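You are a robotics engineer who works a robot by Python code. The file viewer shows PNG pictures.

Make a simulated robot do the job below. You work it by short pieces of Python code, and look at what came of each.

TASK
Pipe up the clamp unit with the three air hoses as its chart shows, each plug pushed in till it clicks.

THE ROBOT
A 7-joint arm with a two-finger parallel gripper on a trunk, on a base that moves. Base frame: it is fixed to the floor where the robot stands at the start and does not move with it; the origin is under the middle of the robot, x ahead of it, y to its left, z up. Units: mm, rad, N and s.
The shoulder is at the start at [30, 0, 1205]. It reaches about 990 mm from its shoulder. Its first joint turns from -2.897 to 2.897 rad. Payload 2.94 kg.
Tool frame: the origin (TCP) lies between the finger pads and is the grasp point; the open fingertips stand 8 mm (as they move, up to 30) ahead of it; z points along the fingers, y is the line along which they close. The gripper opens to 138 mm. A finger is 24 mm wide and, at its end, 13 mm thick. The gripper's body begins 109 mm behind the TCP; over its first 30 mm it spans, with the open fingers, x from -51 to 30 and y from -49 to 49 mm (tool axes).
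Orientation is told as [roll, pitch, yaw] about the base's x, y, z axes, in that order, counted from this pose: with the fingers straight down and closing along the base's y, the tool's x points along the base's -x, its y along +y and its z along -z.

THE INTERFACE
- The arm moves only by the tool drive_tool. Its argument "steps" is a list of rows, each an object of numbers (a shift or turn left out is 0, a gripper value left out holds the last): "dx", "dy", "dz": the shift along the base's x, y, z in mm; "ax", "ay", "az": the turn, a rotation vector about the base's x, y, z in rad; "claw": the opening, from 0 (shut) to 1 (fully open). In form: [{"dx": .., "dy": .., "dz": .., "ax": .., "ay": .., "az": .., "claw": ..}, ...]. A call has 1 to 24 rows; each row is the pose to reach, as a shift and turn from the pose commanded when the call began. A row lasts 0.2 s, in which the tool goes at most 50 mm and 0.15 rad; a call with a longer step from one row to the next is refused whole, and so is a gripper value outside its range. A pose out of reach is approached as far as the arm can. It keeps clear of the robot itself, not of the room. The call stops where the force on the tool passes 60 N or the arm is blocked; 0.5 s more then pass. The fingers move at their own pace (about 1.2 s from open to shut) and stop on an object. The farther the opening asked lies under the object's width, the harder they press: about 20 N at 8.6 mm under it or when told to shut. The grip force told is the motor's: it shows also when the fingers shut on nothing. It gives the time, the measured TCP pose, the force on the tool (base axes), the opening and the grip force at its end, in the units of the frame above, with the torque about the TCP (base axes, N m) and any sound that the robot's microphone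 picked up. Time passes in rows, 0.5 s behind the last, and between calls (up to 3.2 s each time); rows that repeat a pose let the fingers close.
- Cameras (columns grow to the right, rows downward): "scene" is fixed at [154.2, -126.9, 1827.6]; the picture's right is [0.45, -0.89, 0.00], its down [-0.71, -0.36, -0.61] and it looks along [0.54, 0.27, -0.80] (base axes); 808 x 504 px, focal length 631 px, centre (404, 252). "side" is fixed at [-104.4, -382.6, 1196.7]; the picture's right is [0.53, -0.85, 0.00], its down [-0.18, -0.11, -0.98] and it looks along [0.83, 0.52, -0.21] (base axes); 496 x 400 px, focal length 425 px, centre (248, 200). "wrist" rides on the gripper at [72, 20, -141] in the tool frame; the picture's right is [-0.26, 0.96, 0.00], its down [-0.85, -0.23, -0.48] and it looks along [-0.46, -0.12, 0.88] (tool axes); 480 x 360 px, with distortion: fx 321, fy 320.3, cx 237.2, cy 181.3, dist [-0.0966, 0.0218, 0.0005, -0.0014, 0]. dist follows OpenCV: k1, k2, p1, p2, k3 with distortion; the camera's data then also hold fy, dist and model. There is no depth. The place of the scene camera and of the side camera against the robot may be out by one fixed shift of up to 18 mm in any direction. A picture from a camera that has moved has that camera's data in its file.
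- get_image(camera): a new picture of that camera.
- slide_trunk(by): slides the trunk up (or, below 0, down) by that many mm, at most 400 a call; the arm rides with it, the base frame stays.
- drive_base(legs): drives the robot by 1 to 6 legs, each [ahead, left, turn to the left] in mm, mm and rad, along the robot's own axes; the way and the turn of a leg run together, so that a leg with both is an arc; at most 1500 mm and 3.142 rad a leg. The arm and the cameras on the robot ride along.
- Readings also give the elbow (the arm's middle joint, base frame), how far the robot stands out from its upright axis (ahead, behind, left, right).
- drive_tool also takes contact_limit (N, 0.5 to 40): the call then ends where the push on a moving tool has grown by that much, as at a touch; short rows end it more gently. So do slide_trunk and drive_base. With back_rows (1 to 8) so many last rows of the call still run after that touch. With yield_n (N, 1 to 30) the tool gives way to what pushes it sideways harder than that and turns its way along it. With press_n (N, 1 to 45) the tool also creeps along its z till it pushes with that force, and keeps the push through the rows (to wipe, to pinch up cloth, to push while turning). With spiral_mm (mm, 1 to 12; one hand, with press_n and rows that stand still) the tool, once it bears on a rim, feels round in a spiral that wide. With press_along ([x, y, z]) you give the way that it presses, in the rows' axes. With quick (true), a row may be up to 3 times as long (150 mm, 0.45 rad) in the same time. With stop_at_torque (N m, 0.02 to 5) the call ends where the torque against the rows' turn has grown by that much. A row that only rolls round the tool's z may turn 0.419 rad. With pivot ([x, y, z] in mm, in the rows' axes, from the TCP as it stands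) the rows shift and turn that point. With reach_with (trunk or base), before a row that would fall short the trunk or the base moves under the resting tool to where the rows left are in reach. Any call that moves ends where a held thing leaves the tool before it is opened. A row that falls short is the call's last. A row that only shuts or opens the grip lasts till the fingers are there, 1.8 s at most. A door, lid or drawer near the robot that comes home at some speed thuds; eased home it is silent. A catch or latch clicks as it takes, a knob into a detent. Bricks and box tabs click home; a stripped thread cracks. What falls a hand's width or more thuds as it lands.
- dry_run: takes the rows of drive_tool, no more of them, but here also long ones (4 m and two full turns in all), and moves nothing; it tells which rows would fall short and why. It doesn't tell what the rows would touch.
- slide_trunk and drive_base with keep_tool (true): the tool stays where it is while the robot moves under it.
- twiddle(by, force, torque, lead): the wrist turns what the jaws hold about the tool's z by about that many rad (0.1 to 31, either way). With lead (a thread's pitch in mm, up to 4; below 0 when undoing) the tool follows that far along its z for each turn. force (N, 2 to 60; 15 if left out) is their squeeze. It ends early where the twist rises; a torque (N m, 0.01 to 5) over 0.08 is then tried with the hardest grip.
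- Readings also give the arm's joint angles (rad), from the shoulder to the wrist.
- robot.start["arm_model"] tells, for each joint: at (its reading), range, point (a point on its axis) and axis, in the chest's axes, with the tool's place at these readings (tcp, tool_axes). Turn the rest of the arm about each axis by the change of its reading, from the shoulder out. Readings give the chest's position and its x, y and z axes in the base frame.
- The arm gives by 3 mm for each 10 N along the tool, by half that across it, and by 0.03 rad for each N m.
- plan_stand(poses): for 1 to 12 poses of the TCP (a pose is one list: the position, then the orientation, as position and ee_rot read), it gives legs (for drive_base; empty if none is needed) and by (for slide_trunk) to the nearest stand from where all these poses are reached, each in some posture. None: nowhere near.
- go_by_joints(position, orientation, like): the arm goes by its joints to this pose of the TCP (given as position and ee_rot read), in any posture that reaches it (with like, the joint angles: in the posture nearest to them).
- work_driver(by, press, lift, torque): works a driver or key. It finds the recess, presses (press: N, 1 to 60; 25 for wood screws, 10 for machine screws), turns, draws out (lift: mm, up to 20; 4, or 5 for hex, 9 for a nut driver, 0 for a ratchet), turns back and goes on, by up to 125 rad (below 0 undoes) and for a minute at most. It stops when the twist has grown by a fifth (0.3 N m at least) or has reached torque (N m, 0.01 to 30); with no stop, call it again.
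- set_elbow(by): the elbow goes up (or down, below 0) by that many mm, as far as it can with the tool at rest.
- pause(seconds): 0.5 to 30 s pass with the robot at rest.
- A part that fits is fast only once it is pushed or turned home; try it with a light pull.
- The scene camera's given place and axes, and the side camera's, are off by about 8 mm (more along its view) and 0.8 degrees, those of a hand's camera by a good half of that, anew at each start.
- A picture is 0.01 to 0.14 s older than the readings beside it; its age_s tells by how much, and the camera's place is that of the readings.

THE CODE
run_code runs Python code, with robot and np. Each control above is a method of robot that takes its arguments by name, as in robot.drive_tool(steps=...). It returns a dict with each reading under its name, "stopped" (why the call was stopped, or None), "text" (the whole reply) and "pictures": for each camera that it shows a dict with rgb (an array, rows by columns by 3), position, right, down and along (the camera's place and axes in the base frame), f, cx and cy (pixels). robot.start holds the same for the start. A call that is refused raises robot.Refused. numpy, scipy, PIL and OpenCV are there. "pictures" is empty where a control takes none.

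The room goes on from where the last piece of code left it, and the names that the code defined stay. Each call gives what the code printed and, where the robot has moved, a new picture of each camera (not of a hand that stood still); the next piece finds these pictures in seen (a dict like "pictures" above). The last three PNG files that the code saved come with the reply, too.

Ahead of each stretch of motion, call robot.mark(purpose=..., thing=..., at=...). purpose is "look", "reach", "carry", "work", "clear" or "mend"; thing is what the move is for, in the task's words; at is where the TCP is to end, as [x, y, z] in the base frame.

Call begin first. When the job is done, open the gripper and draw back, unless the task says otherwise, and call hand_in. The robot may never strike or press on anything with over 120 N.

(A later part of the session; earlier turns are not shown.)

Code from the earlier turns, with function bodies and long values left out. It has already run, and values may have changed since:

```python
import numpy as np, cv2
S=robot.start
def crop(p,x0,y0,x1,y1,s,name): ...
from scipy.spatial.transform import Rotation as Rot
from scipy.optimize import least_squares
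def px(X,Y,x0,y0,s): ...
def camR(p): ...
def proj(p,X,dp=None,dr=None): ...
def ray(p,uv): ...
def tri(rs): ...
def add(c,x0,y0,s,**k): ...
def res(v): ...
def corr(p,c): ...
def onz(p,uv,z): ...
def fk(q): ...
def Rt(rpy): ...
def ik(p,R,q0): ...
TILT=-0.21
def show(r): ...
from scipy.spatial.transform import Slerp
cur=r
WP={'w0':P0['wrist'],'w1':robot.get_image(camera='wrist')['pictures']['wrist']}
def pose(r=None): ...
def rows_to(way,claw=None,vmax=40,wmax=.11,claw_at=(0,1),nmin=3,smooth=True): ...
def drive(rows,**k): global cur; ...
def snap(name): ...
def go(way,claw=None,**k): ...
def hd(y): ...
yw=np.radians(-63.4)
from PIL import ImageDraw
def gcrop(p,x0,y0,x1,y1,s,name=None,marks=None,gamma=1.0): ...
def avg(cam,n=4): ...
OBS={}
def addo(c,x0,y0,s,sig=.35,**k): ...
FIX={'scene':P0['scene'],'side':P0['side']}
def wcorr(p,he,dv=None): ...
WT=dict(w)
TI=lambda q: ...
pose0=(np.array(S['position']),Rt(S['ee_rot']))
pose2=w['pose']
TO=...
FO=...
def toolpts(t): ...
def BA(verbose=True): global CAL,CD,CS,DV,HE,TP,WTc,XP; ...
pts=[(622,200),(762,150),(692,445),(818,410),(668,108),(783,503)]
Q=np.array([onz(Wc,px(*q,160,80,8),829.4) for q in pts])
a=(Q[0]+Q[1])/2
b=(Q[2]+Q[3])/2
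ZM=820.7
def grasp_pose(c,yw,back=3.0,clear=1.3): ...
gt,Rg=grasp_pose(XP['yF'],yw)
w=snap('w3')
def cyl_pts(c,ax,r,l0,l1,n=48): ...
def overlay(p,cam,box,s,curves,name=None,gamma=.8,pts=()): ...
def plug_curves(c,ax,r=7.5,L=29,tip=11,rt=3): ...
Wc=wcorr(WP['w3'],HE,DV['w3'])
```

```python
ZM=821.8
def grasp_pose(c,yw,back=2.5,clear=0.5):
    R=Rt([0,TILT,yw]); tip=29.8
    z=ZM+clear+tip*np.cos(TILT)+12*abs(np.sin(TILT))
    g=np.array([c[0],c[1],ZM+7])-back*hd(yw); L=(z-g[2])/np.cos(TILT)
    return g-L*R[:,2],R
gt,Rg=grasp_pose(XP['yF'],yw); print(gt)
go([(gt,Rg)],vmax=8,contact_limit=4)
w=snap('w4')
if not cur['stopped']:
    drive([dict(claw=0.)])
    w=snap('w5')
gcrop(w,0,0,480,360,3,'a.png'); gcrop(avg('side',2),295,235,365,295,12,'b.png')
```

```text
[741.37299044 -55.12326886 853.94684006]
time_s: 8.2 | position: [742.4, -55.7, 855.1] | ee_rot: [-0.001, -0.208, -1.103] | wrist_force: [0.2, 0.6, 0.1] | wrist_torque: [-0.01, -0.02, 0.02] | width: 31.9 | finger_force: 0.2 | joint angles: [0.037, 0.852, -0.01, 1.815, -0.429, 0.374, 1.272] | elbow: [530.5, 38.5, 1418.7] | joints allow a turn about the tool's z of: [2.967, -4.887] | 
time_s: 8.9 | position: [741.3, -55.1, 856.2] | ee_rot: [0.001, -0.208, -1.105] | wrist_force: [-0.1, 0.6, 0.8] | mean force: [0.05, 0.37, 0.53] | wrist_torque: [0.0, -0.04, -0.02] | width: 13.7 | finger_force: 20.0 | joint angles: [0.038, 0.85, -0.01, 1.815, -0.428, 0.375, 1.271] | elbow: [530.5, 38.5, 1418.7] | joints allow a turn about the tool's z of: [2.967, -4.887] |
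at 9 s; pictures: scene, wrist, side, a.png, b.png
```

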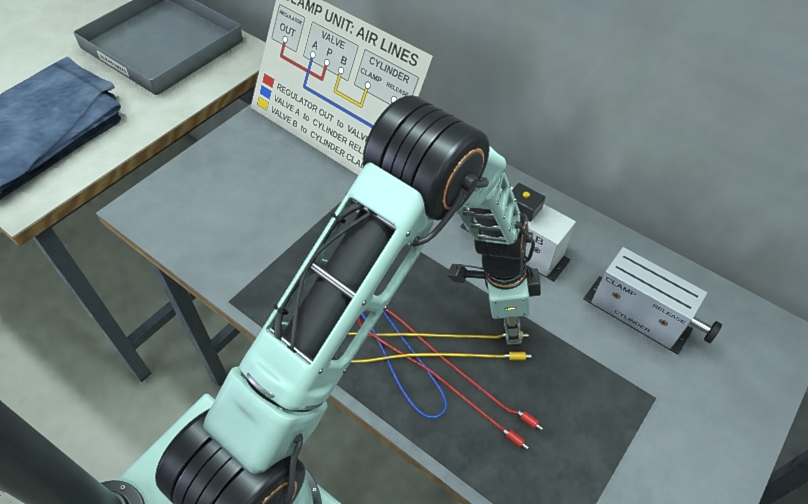

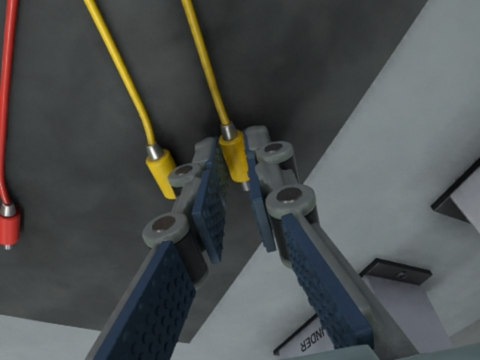

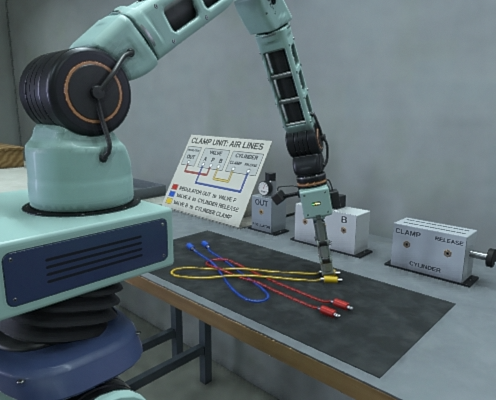

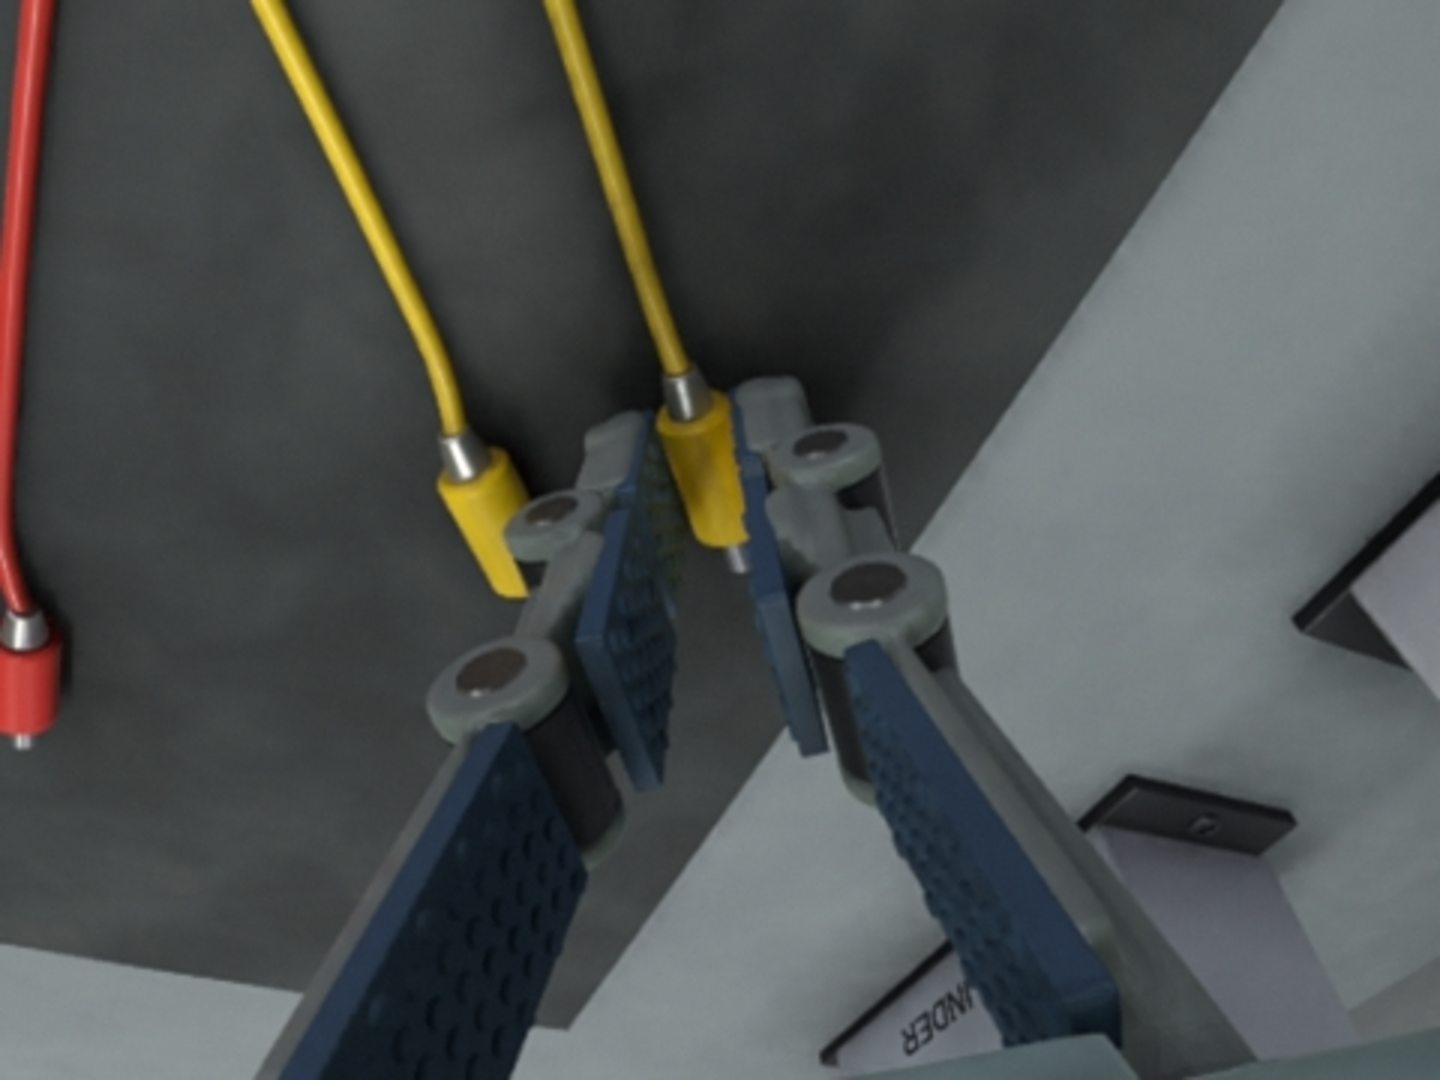

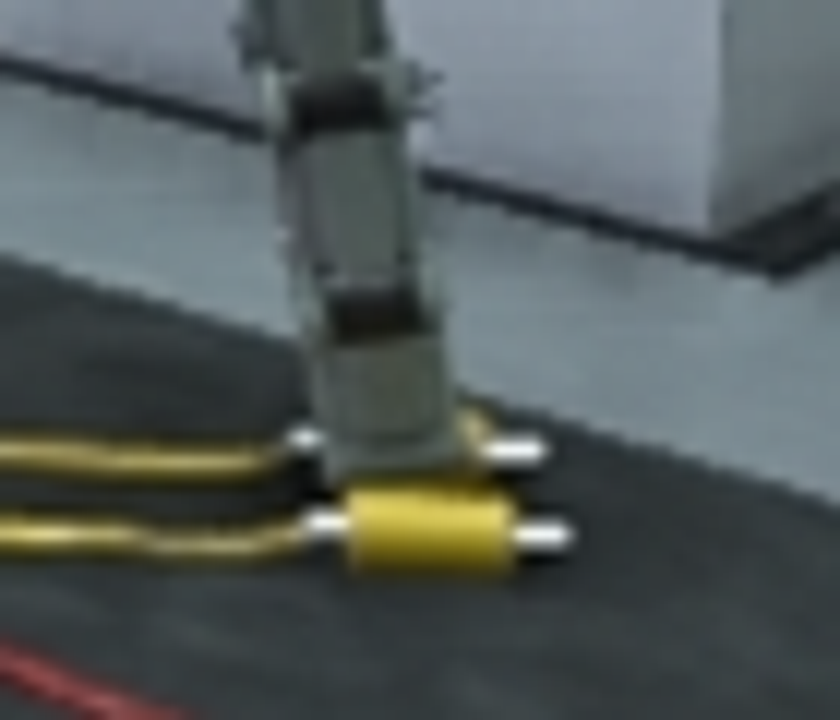

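```python
yawP=np.radians(-10.8); nIn=hd(yawP); vL=np.array([-nIn[1],nIn[0],0]); UP=np.array([0,0,1.])
# running estimate of the commanded pose, to average out the noise of the readings
EST=dict(p=np.array([741.8,-55.4,855.3]),R=Rt([0,-0.208,-1.105]),n=2)
def pose(r=None):
    if r is not None: return np.array(r['position'],float),Rt(r['ee_rot'])
    return EST['p'].copy(),EST['R'].copy()
LOG=[]
def drive(rows,free=True,**k):
    global cur
    cur=robot.drive_tool(steps=rows,**k); print(cur['text'].split('| joint')[0].split('joint angles')[0].replace('\n',' | '))
    tail=[t for t in cur['text'].split('chest axes')[-1].split('\n')[1:] if t and not t.startswith('joints allow')]
    if tail: print(tail)
    l=rows[-1]; d=np.array([l.get(a,0) for a in('dx','dy','dz')]); a=np.array([l.get(a,0) for a in('ax','ay','az')])
    pm,Rm=pose(cur); pe=EST['p']+d; Re=Rot.from_rotvec(a).as_matrix()@EST['R']
    if cur['stopped'] or any(x in k for x in('press_n','yield_n')) or np.linalg.norm(pm-pe)>3.5 and free: EST.update(p=pm,R=Rm,n=1); print('  estimate reset; off by',(pm-pe).round(1))
    elif not free: EST.update(p=pe,R=Re); print('  read - commanded',(pm-pe).round(1))
    else:
        EST['n']=min(EST['n']+1,3 if np.linalg.norm(d)>60 else 5); g=1/EST['n']; e=Rot.from_matrix(Rm@Re.T).as_rotvec()
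        print('  read - expected',(pm-pe).round(1),e.round(4))
        EST.update(p=pe+g*(pm-pe),R=Rot.from_rotvec(g*e).as_matrix()@Re)
    LOG.append((cur,pose())); return cur
p_,R_=pose(); cT=R_.T@(XP['yF']-p_); aT=R_.T@hd(yw); print(cT,aT); cT[1]=0
w=WP['w5']
overlay(w,WTc,(0,0,480,360),3,plug_curves(cT,aT,7,27),'a.png',pts=[(cT+aT*(24.5+d),(0,255,0)) for d in(0,10,20,30,40,50,60,70,80)])
overlay(w,WTc,(200,110,280,200),12,plug_curves(cT,aT,7,27),'b.png')
for n in ['w2','w3','w4','w5']:
    p_,R_=WP[n]['pose']; print(n,(R_.T@(WP[n]['position']-p_)).round(1))
```

```text
[-1.76113418 -0.26932259 27.59102511] [-0.97844472 -0.00153875  0.20650318]
w2 [  71.6   20.9 -141.9]
w3 [  72.5   21.  -142.1]
w4 [  72.2   20.4 -142.2]
w5 [  71.9   21.1 -141.1]
at 9 s; pictures: a.png, b.png
```

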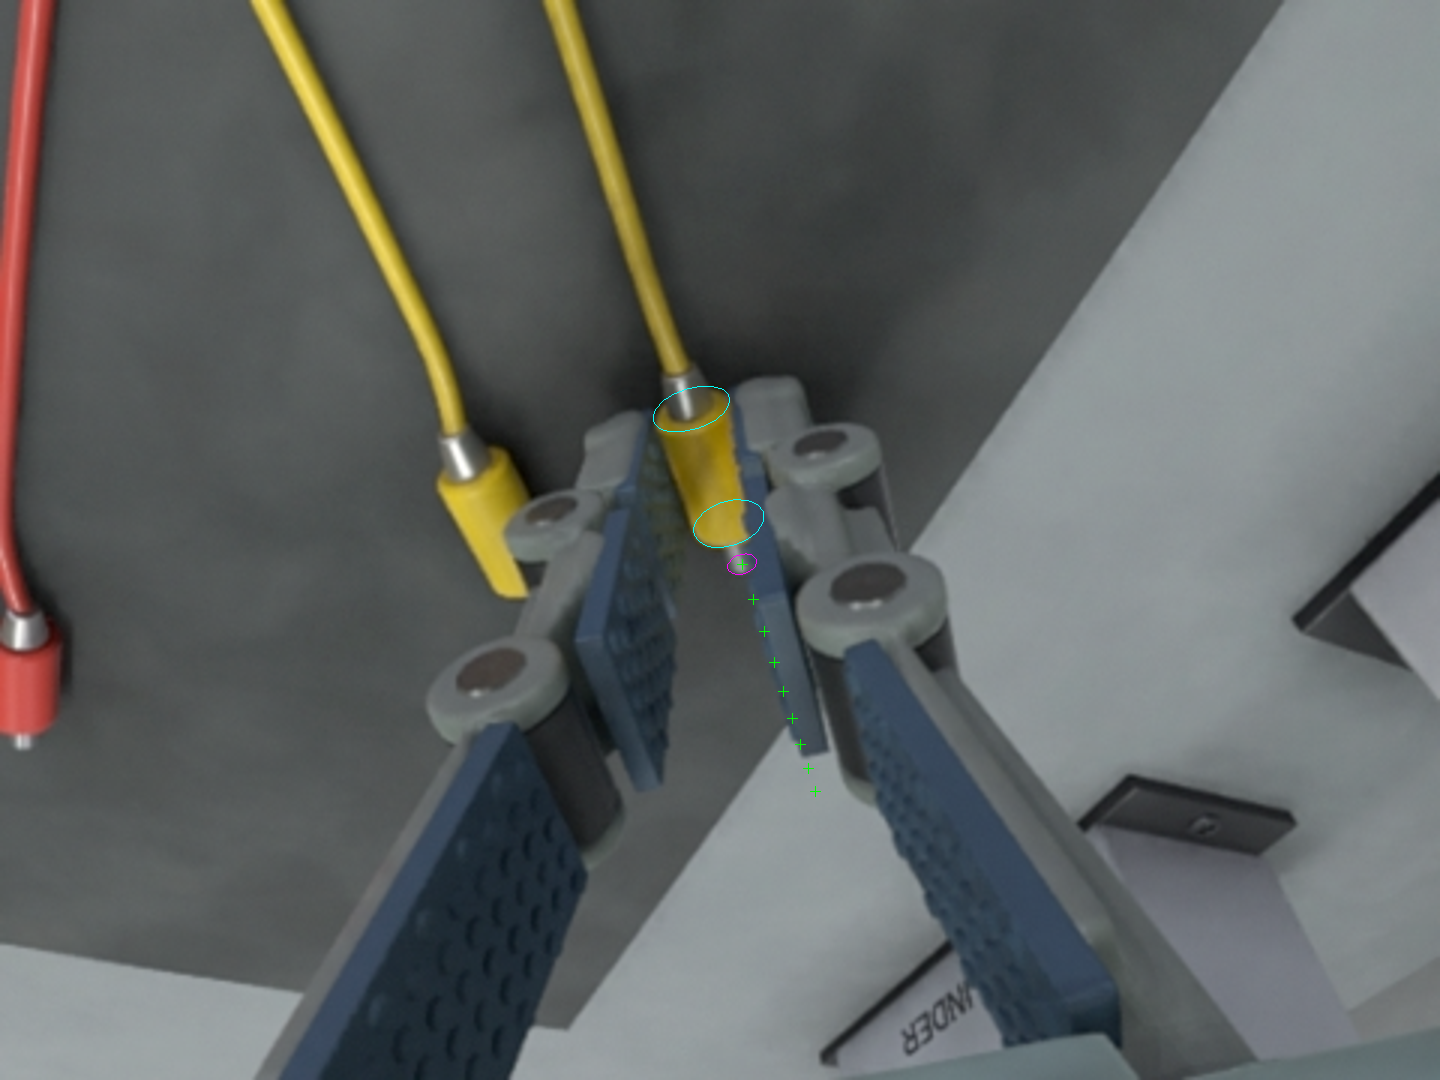

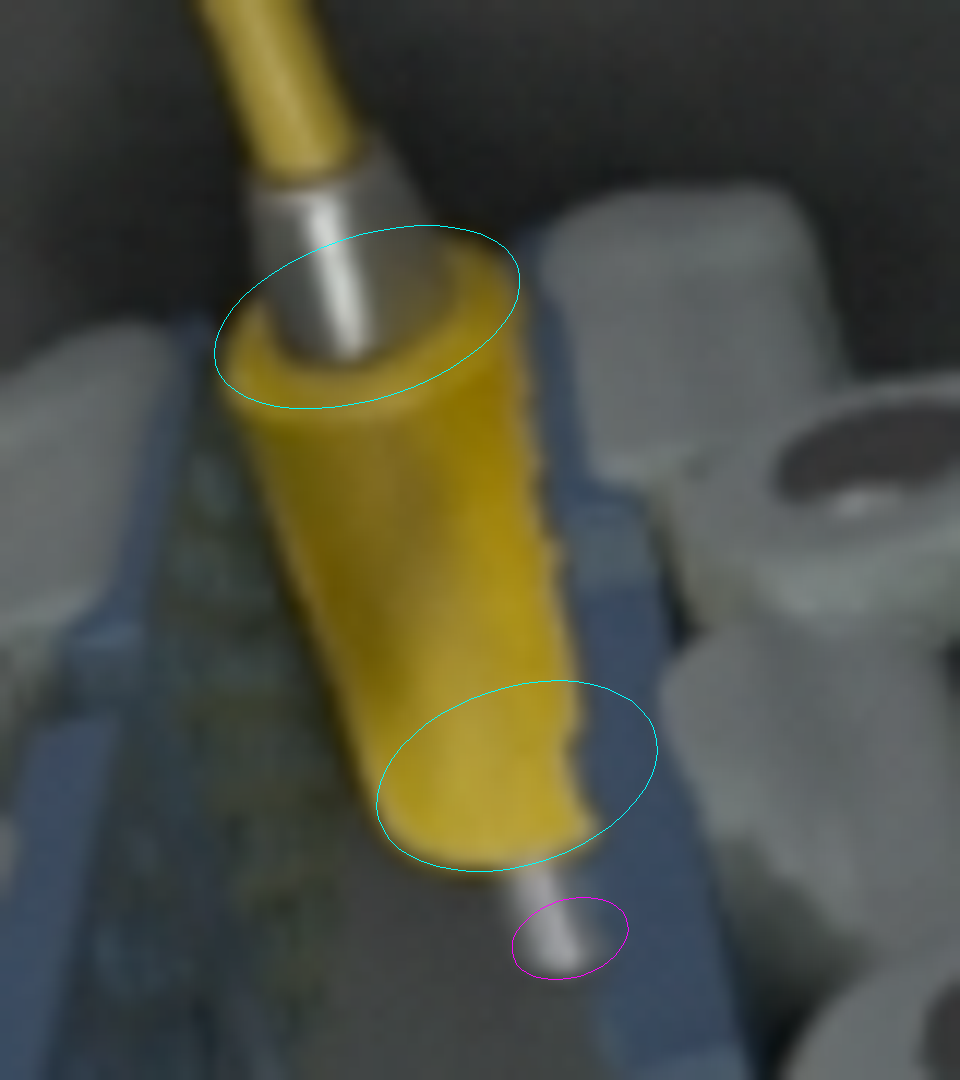

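```python
print(WP['w4']['position'],WP['w5']['position'])
TIP=24.5
Rp=Rt([0,TILT,yawP])
def port_pose(port,d,side=0,up=0,R=None):
    R=Rp if R is None else R
    return np.array(port)-nIn*d+vL*side+UP*up-R@(cT+aT*TIP),R
p0,Rc=pose(); pp,_=port_pose(XP['B'],25,6)
sl=Slerp([0,1],Rot.from_matrix([Rc,Rp]))
way=[(p0+[3,0,35],sl(.08).as_matrix()),(pp-nIn*35+[0,0,3],sl(.85).as_matrix()),(pp,Rp)]
robot.mark(purpose='carry',thing='yellow air hose plug to valve port B',at=[float(v) for v in port_pose(XP['B'],0)[0]])
rows=rows_to(way,vmax=22,wmax=.1); print(len(rows),robot.dry_run(steps=rows)['text'])
drive(rows)
w=snap('w6'); gcrop(w,0,0,480,360,3,'a.png'); gcrop(avg('side',2),295,190,375,260,12,'b.png')
```

```text
[715.6  42.8 979.3] [715.3  43.2 979.4]
13 every row is in reach
time_s: 12.0 | position: [847.8, -18.9, 908.6] | ee_rot: [-0.001, -0.21, -0.188] | wrist_force: [-0.9, 0.4, -0.1] | wrist_torque: [0.02, 0.02, 0.02] | width: 13.7 | finger_force: 19.8 | 
  read - expected [-0.1  0.8 -1.1] [-0.001   0.0002  0.0003]
at 12 s; pictures: scene, wrist, side, a.png, b.png
```

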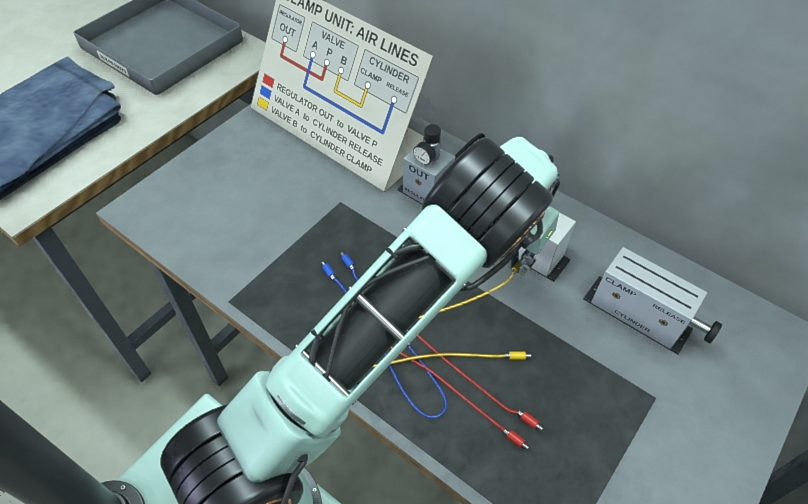

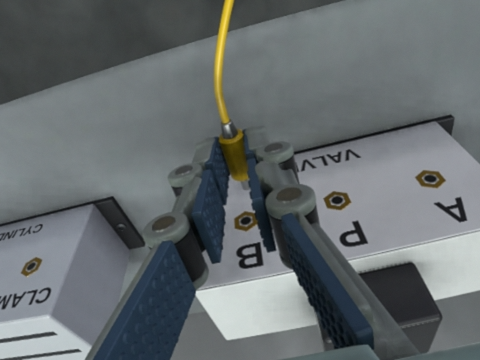

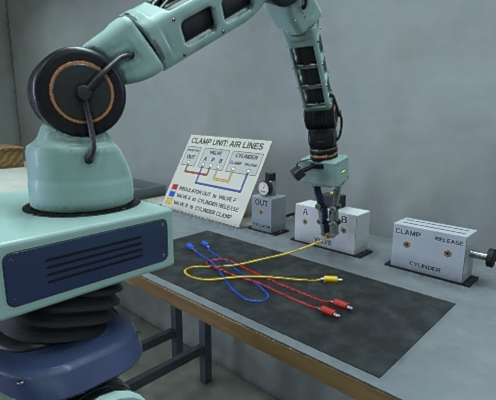

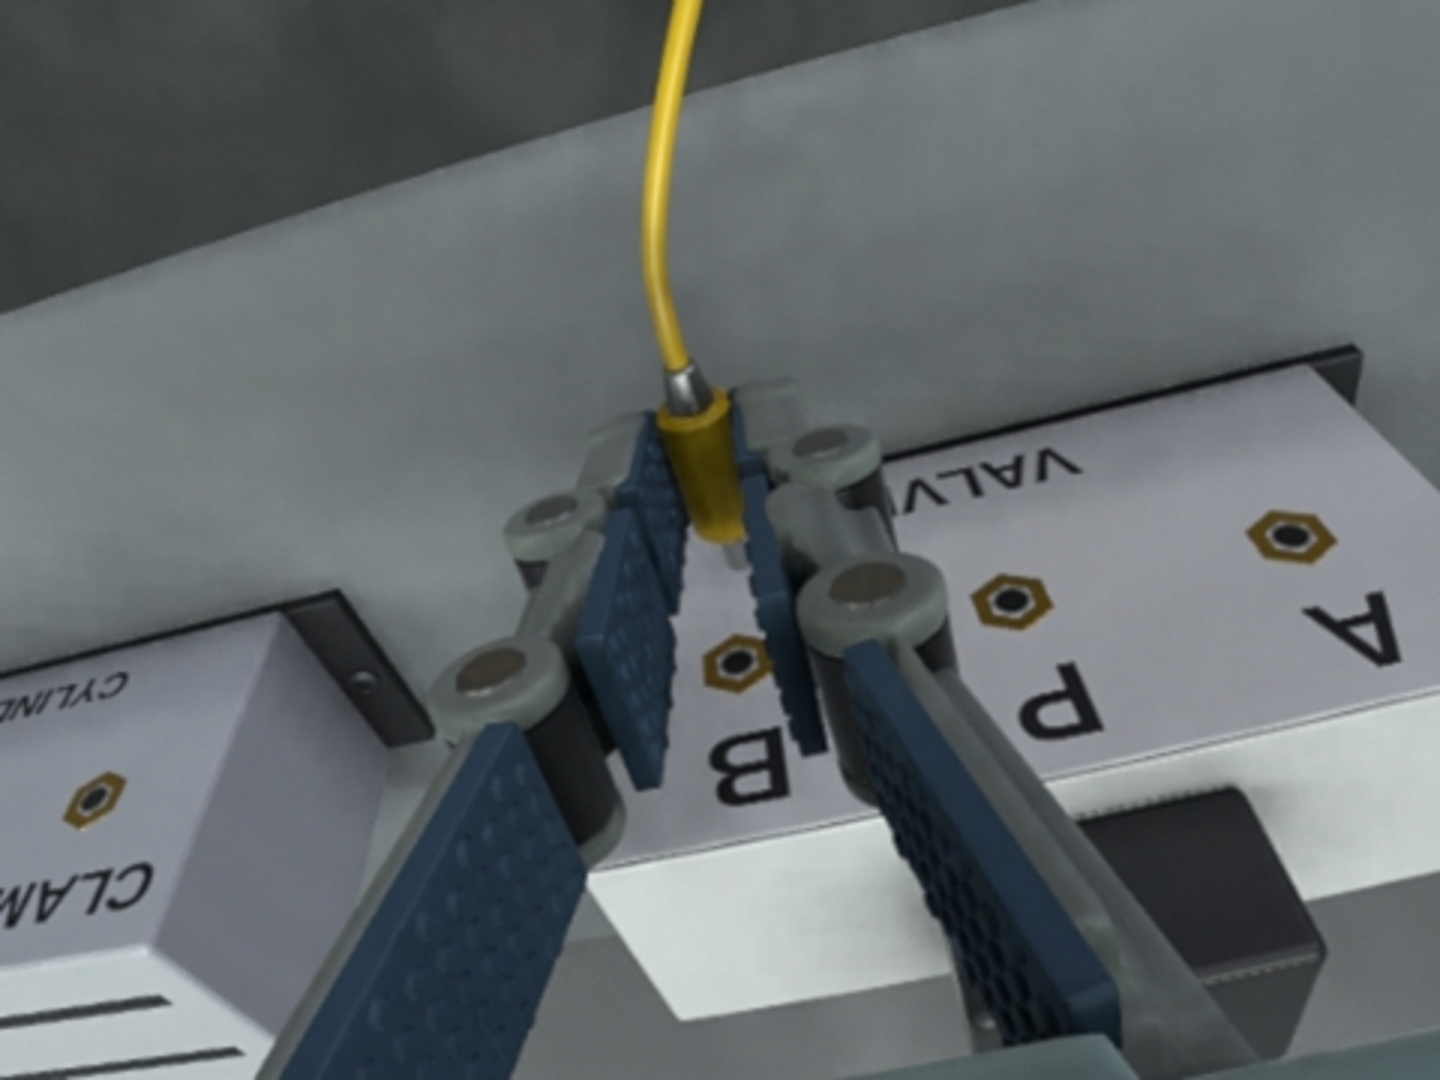

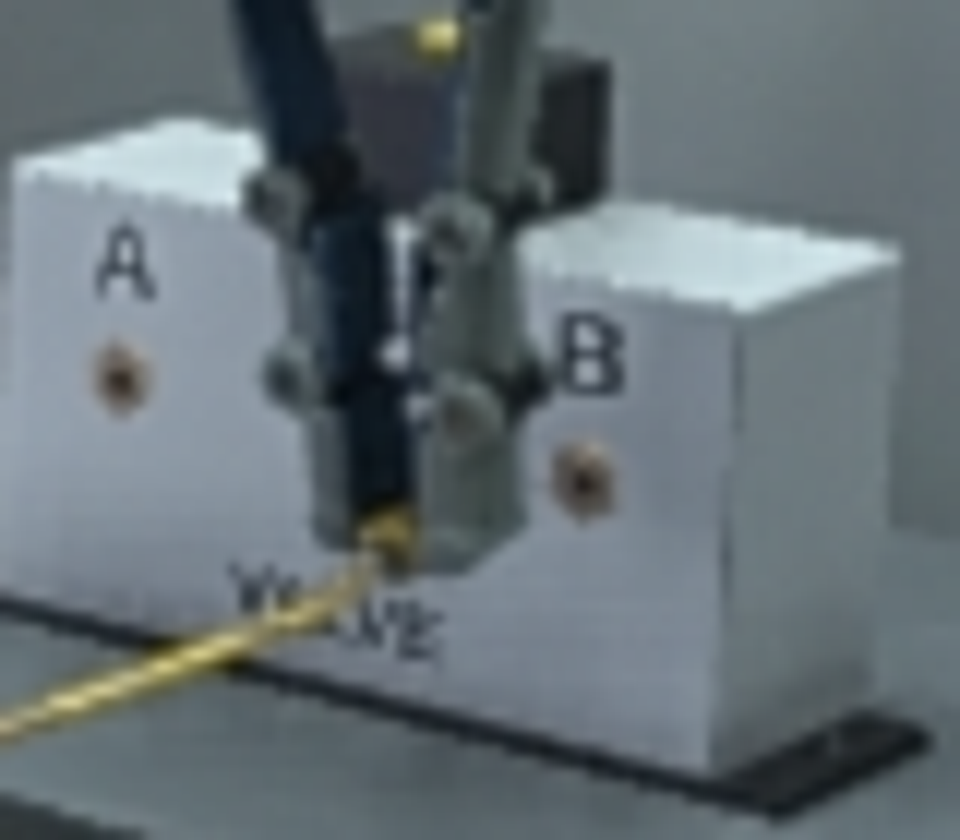

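```python
def hole(p,uv,r):
    g=p['rgb'].astype(float).mean(2); uv=np.array(uv,float)
    for _ in range(5):
        x0,y0=int(uv[0])-r-2,int(uv[1])-r-2; yy,xx=np.mgrid[y0:y0+2*r+6,x0:x0+2*r+6]; ok=(xx>=0)&(yy>=0)&(xx<g.shape[1])&(yy<g.shape[0])
        sub=p['rgb'][np.clip(yy,0,g.shape[0]-1),np.clip(xx,0,g.shape[1]-1)].astype(float); gg=sub[...,0]
        m=((xx-uv[0])**2+(yy-uv[1])**2<=r*r)&ok; lo=gg[m].min(); hi=np.percentile(gg[m],85); wgt=np.clip(lo+.55*(hi-lo)-gg,0,None)*m
        uv=np.array([(wgt*xx).sum(),(wgt*yy).sum()])/wgt.sum()
    return uv
wa=avg('wrist',4); WP['w6']['rgb']=wa['rgb']; w=WP['w6']
for n,q,rr in [('A',(1290,537),8),('P',(1012,601),7),('B',(737,663),7),('CL',(95,799),5)]:
    uv=hole(w,px(*q,0,0,3),rr); print(n,uv.round(2),px(*q,0,0,3).round(2),proj(wcorr(w,HE),XP[n]).round(2)); OBS[n]['w6']=(uv,.25)
uv=hole(WP['w2'],OBS['B']['w2'][0],6); print(uv,OBS['B']['w2']); OBS['B']['w2']=(uv,.3)
addo('w6',0,0,3,sig=.7,vBL=(1308,366),vTR=(588,871),vTRb=(681,1021),cTL=(152,947),cBL=(280,611))
BA()
overlay(w,WTc,(205,110,285,240),9,plug_curves(cT,aT,7,27),'b.png',gamma=.7)
```

```text
A [429.9  178.21] [429.67 178.67] [431.37 175.66]
P [336.7  199.71] [337. 200.] [338.54 197.32]
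B [245.28 220.26] [245.33 220.67] [247.3  218.31]
CL [ 30.79 265.88] [ 31.33 266.  ] [ 32.73 263.82]
[473.30998358 160.16340046] (array([473.33333333, 160.33333333]), 0.6)
HE [-0.57    1.5012  7.8639 -0.0042  0.      0.0004] [0.4092 0.7673 1.3449 0.002  0.002  0.0021] cost 52.3
TP [   6.4  -48.6 -142.3   20.9  -48.5 -122.3 -163.9   11.8   29.1    8.     0.4]
[[-7.867 -2.161  2.594 -0.014  0.002  0.007]
 [-5.631 -0.244 -8.529 -0.009  0.001  0.002]]
tool {} [0.]
scene {'m2': [-0.0, -1.1]} [0.]
side {} [0.]
w0 {} [ 0.6699  0.8851 -0.1767  0.002  -0.0003 -0.0002]
w1 {'m2': [-0.9, 0.5]} [-0.0495  0.5074 -0.335  -0.0006 -0.0011 -0.0005]
w2 {} [-0.7416 -0.0274  0.2421 -0.0002  0.0019  0.0006]
w3 {} [ 0.2645 -0.419   0.4526 -0.0002 -0.0002 -0.0003]
w6 {'cBL': [0.5, 1.0]} [-0.0996  0.5635 -0.4737 -0.0004 -0.0009  0.0003]
OUT [956.2 238.2 882.8] [1.5 0.8 2.1]
m1 [883.2 384.3 818.3] [1.7 0.9 2.5]
A [925.6  80.7 883.3] [1.  0.7 1.8]
P [914.1  21.8 883.4] [1.1 0.7 1.8]
B [902.5 -37.  883.7] [1.  0.7 1.7]
CL [ 871.2 -198.5  883.8] [0.8 0.8 1.6]
RE [ 854.2 -286.5  884.2] [1.  0.8 1.7]
bN [712.1 311.5 830.1] [1.2 0.7 2.2]
bF [748.9 290.  830.4] [1.2 0.7 2.1]
yN [707.4 -81.8 829.3] [0.7 0.7 1.7]
yF [745.  -62.4 829. ] [0.6 0.7 1.7]
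rF [ 606.  -141.6  829.6] [0.6 0.8 1.6]
rN [ 564.9 -131.7  829.8] [0.7 0.8 1.7]
m2 [ 745.6 -320.5  821.2] [0.9 1.4 1.9]
at 12 s; pictures: b.png
```

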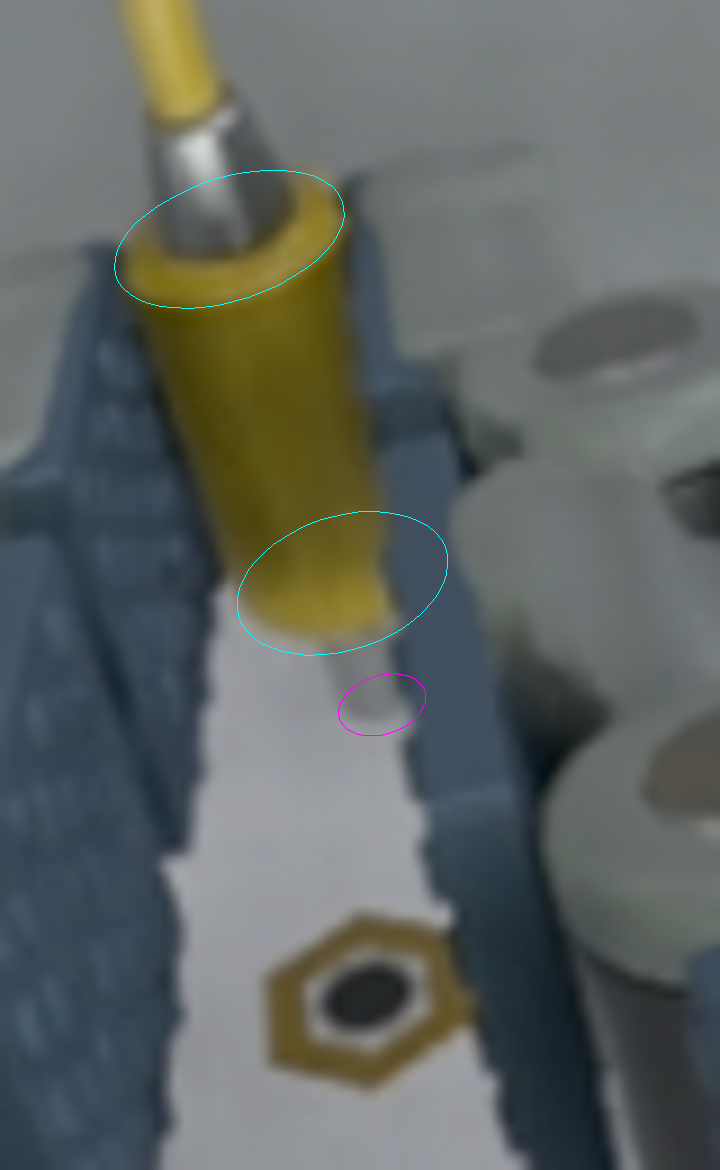

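```python
p_,R_=pose(); Wc=wcorr(WP['w6'],HE,DV['w6'])
# port in tool axes, from this picture alone
Bt=np.array(WTc['position'])+camR(WTc).T@(camR(Wc)@(XP['B']-Wc['position']))
print('port from picture',(p_+R_@Bt).round(1),'fit',XP['B'].round(1))
cT=np.array([-1.6,0,27.3])
port=(p_+R_@Bt+XP['B'])/2
robot.mark(purpose='work',thing='push yellow plug into valve port B',at=[float(v) for v in port_pose(port,-11)[0]])
go([port_pose(port,9),port_pose(port,3)],vmax=8)
w=snap('w7'); w['rgb']=avg('wrist',3)['rgb']
hexp=lambda c:[(cyl_pts(c,nIn,3.3,0,0)[0],(255,0,0)),(cyl_pts(c,nIn,9,0,0)[0],(255,0,0))]
p_,R_=pose(); tt=lambda cs:[((c-p_)@R_,col) for c,col in cs]
overlay(w,WTc,(215,150,275,220),14,plug_curves(cT,aT,7,27)+tt(hexp(port)),'a.png',gamma=.8)
gcrop(w,215,150,275,220,14,'b.png')
```

```text
port from picture [902.9 -37.6 884.3] fit [902.5 -37.  883.7]
time_s: 13.7 | position: [868.3, -30.1, 910.6] | ee_rot: [-0.001, -0.212, -0.19] | wrist_force: [0.1, 0.3, -0.5] | wrist_torque: [-0.02, -0.03, 0.0] | width: 13.7 | finger_force: 20.2 | 
  read - expected [-0.3  0.7  0.3] [-0.0013 -0.0018 -0.0017]
at 14 s; pictures: scene, wrist, side, a.png, b.png
```

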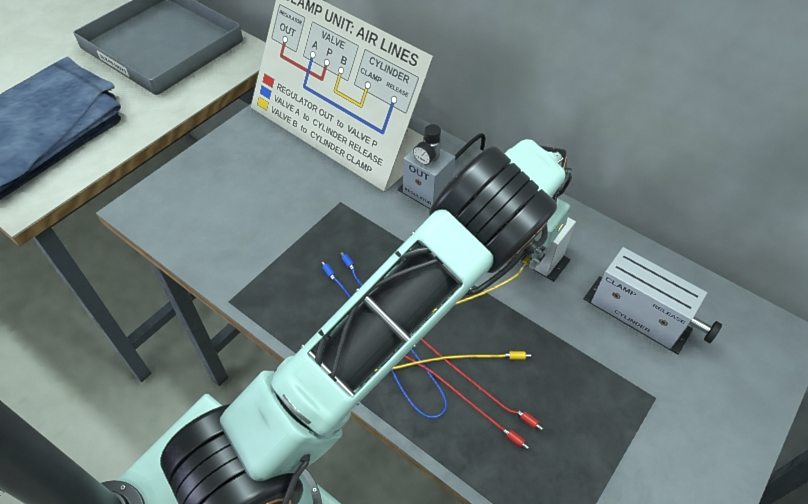

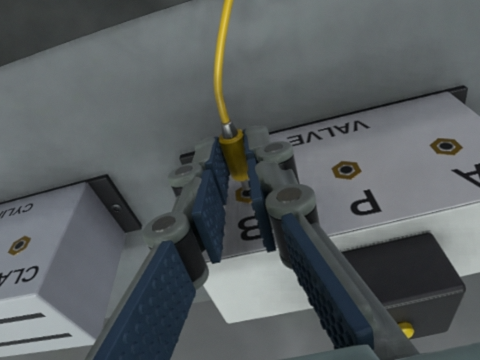

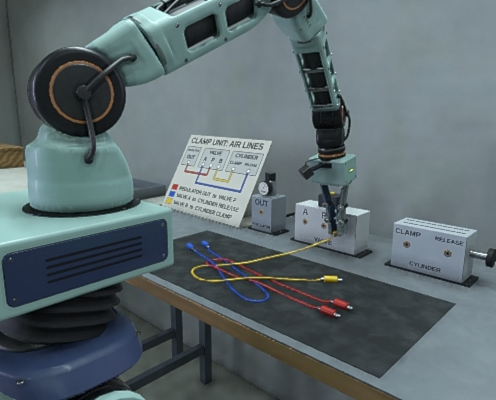

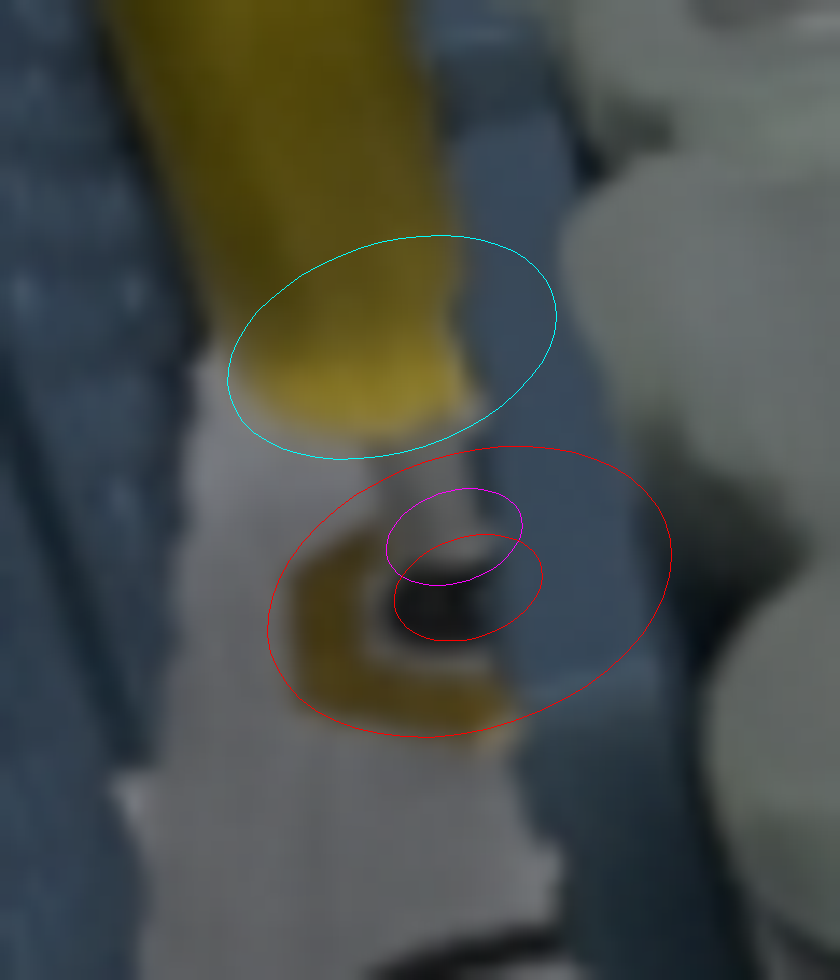

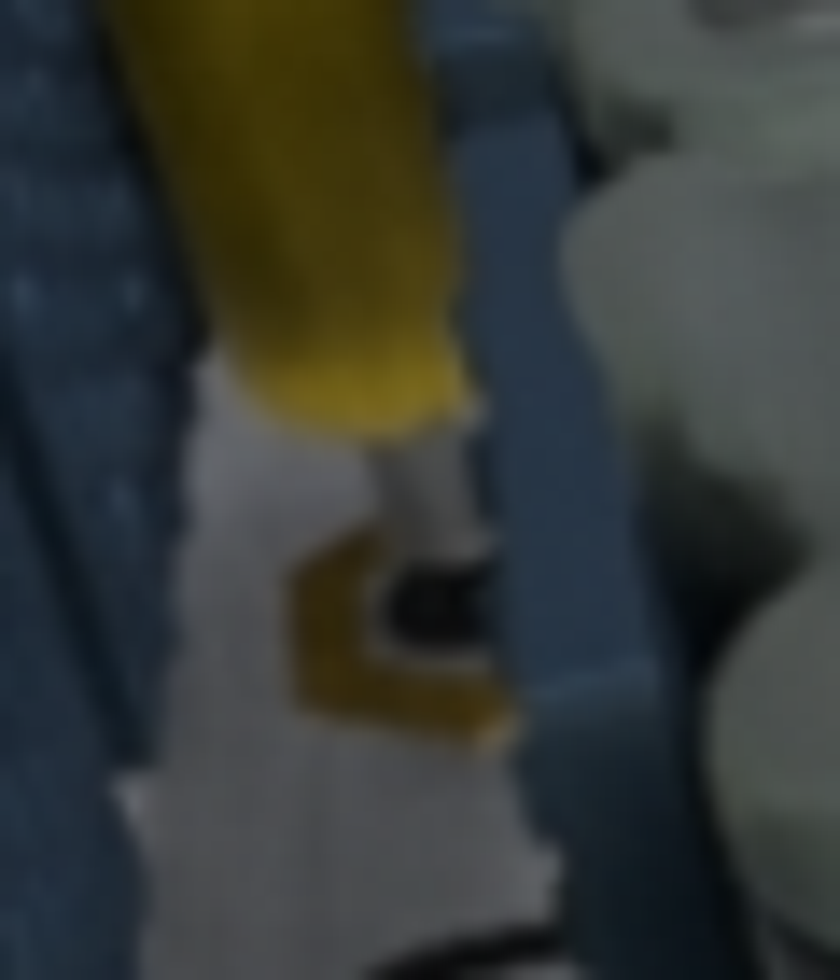

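```python
port=port+UP*.4-vL*.2
def push(dist,lim,step=2.,lat=np.zeros(3),**k):
    n=int(np.ceil(abs(dist)/step)); rows=[]
    for i in range(n):
        d=nIn*dist*(i+1)/n+lat; rows.append(dict(dx=float(d[0]),dy=float(d[1]),dz=float(d[2])))
    drive(rows,free=False,contact_limit=lim,**k); state()
def state():
    p,R=pose(cur); t=p+R@(cT+aT*TIP)-port; F=np.array(cur['wrist_force'])
    print('  tip in port axes (in,left,up)',np.round([t@nIn,t@vL,t[2]],1),'force',np.round([F@nIn,F@vL,F[2]],1),'stopped:',cur['stopped'])
d=port_pose(port,3)[0]-pose()[0]; lat=d-nIn*(d@nIn); print(lat)
push(13,5,lat=lat)
w=snap('w8'); gcrop(w,205,110,285,220,10,'a.png',gamma=.7)
```

```text
[-0.06498834 -0.34068083  0.33377948]
time_s: 15.5 | position: [875.2, -31.3, 911.4] | ee_rot: [-0.001, -0.208, -0.19] | wrist_force: [1.3, -0.7, 0.2] | wrist_torque: [-0.01, -0.03, -0.05] | width: 13.7 | finger_force: 20.0 | 
["stopped in row 6: the force on the tool changed by as much as was asked; the commanded pose now lies on the row's line, as far along as the tool got"]
  estimate reset; off by [-6.   2.1  0.7]
  tip in port axes (in,left,up) [3.6 0.8 0.6] force [ 1.4 -0.4  0.2] stopped: stopped in row 6: the force on the tool changed by as much as was asked; the commanded pose now lies on the row's line, as far along as the tool got
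at 15 s; pictures: scene, wrist, side, a.png
```

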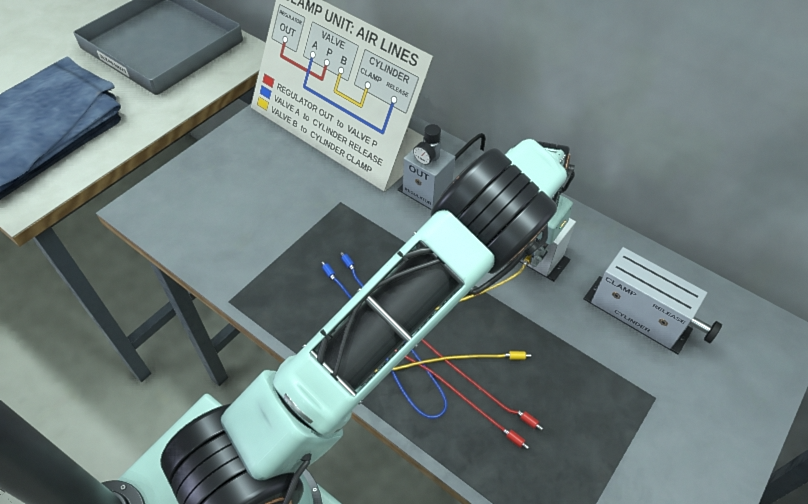

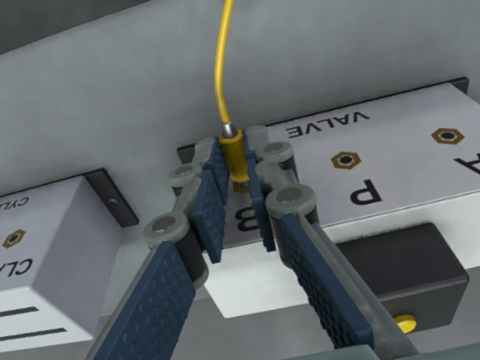

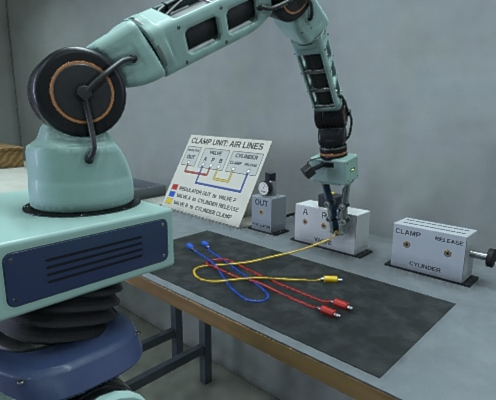

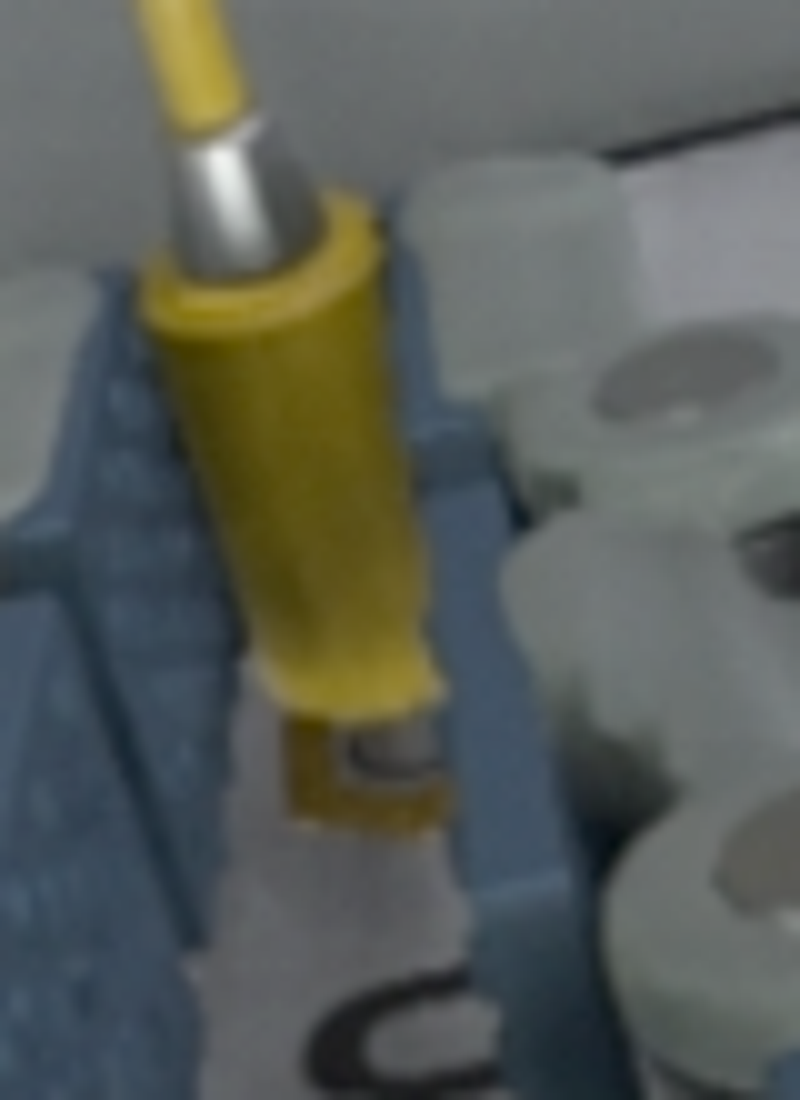

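```python
push(12,25,step=1.5)
print(cur['text'])
w=snap('w9'); gcrop(w,205,110,285,220,10,'a.png',gamma=.7)
```

```text
time_s: 17.4 | position: [879.0, -31.8, 909.7] | ee_rot: [-0.002, -0.193, -0.187] | wrist_force: [-14.1, 4.3, 1.8] | wrist_torque: [0.08, 0.35, 0.02] | width: 13.7 | finger_force: 19.9 | 
  read - commanded [-8.   1.7 -1.7]
  tip in port axes (in,left,up) [ 7.   1.1 -1.6] force [-14.7   1.6   1.8] stopped: None
time_s: 17.4
position: [879.0, -31.8, 909.7]
ee_rot: [-0.002, -0.193, -0.187]
wrist_force: [-14.1, 4.3, 1.8]
wrist_torque: [0.08, 0.35, 0.02]
width: 13.7
finger_force: 19.9
joint angles: [0.3, 1.009, 0.445, 1.342, -0.567, 0.717, 0.33]
elbow: [535.9, -31.0, 1369.8]
joints allow a turn about the tool's z of: [3.665, -3.665]
trunk travel left (down, up): [-425.0, 29.0]
robot x, y, heading: [214.9, 110.7, -0.182]
stands out: [705.0, 283.0, 283.0, 283.0]
chest position: [214.4, 109.2, 1204.4]
chest axes: [[0.9838, -0.1792, 0.0018], [0.1792, 0.9838, -0.0001], [-0.0017, 0.0005, 1.0]]
at 17 s; pictures: scene, wrist, side, a.png
```

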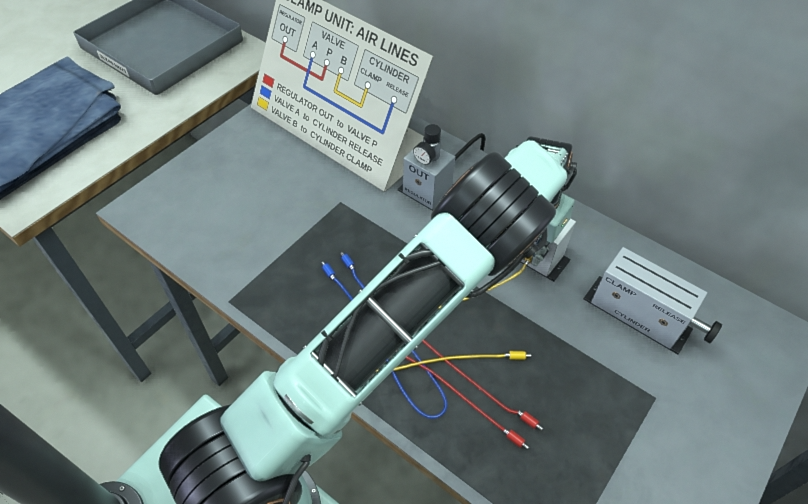

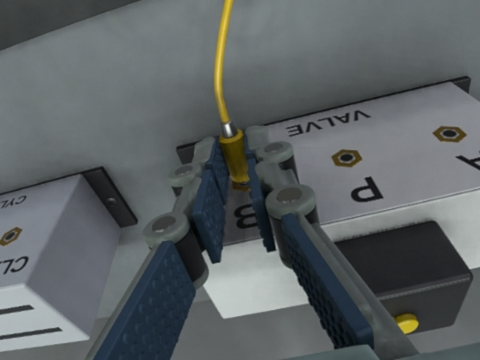

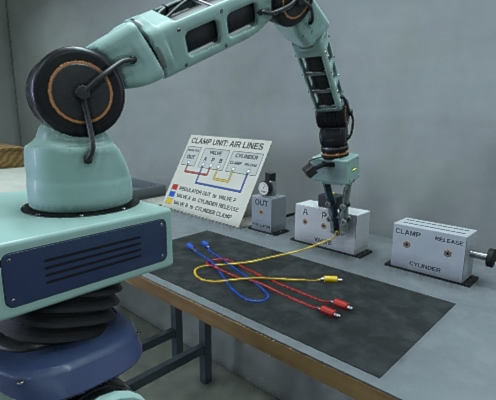

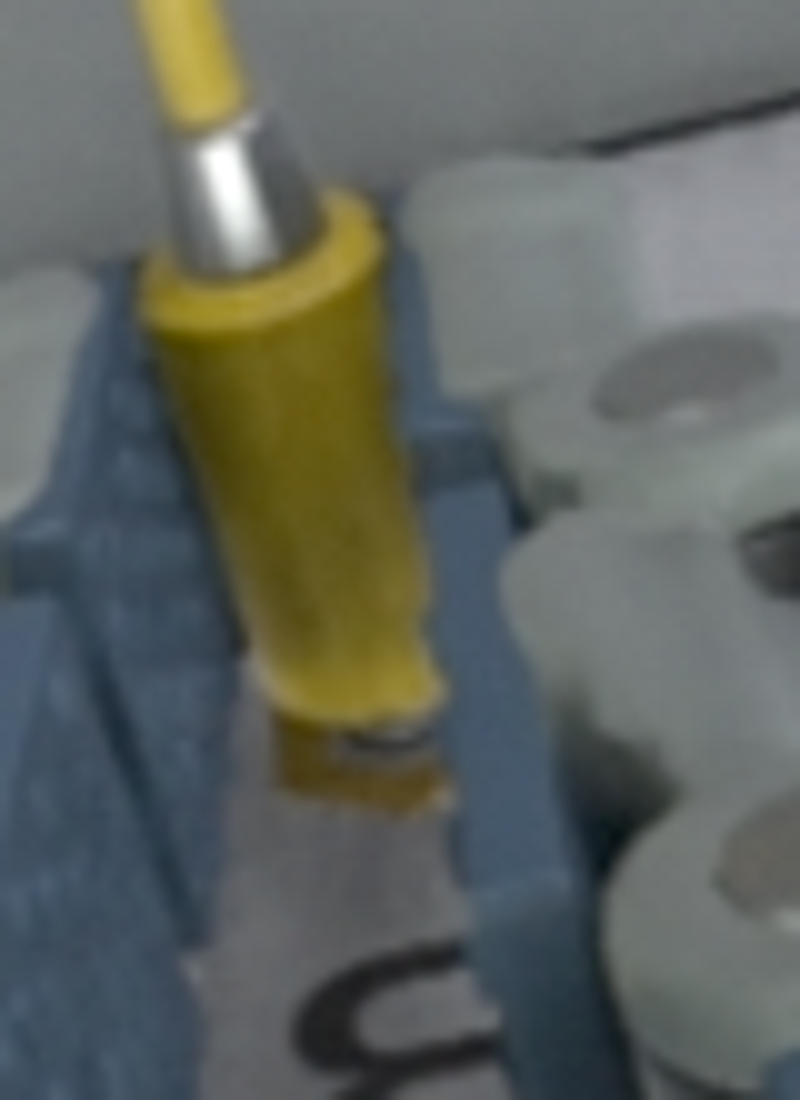

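```python
push(9,15,step=1.5)
w=snap('w10'); gcrop(w,205,110,285,220,10,'a.png',gamma=.7)
```

```text
time_s: 18.9 | position: [883.3, -33.3, 910.4] | ee_rot: [-0.002, -0.177, -0.187] | wrist_force: [-22.8, 5.6, 5.8] | wrist_torque: [0.18, 0.62, 0.03] | width: 13.7 | finger_force: 20.1 | 
['heard: snap']
  read - commanded [-12.5   1.9  -1. ]
  tip in port axes (in,left,up) [11.1  0.4 -1.4] force [-23.4   1.2   5.8] stopped: None
at 19 s; pictures: scene, wrist, side, a.png
```

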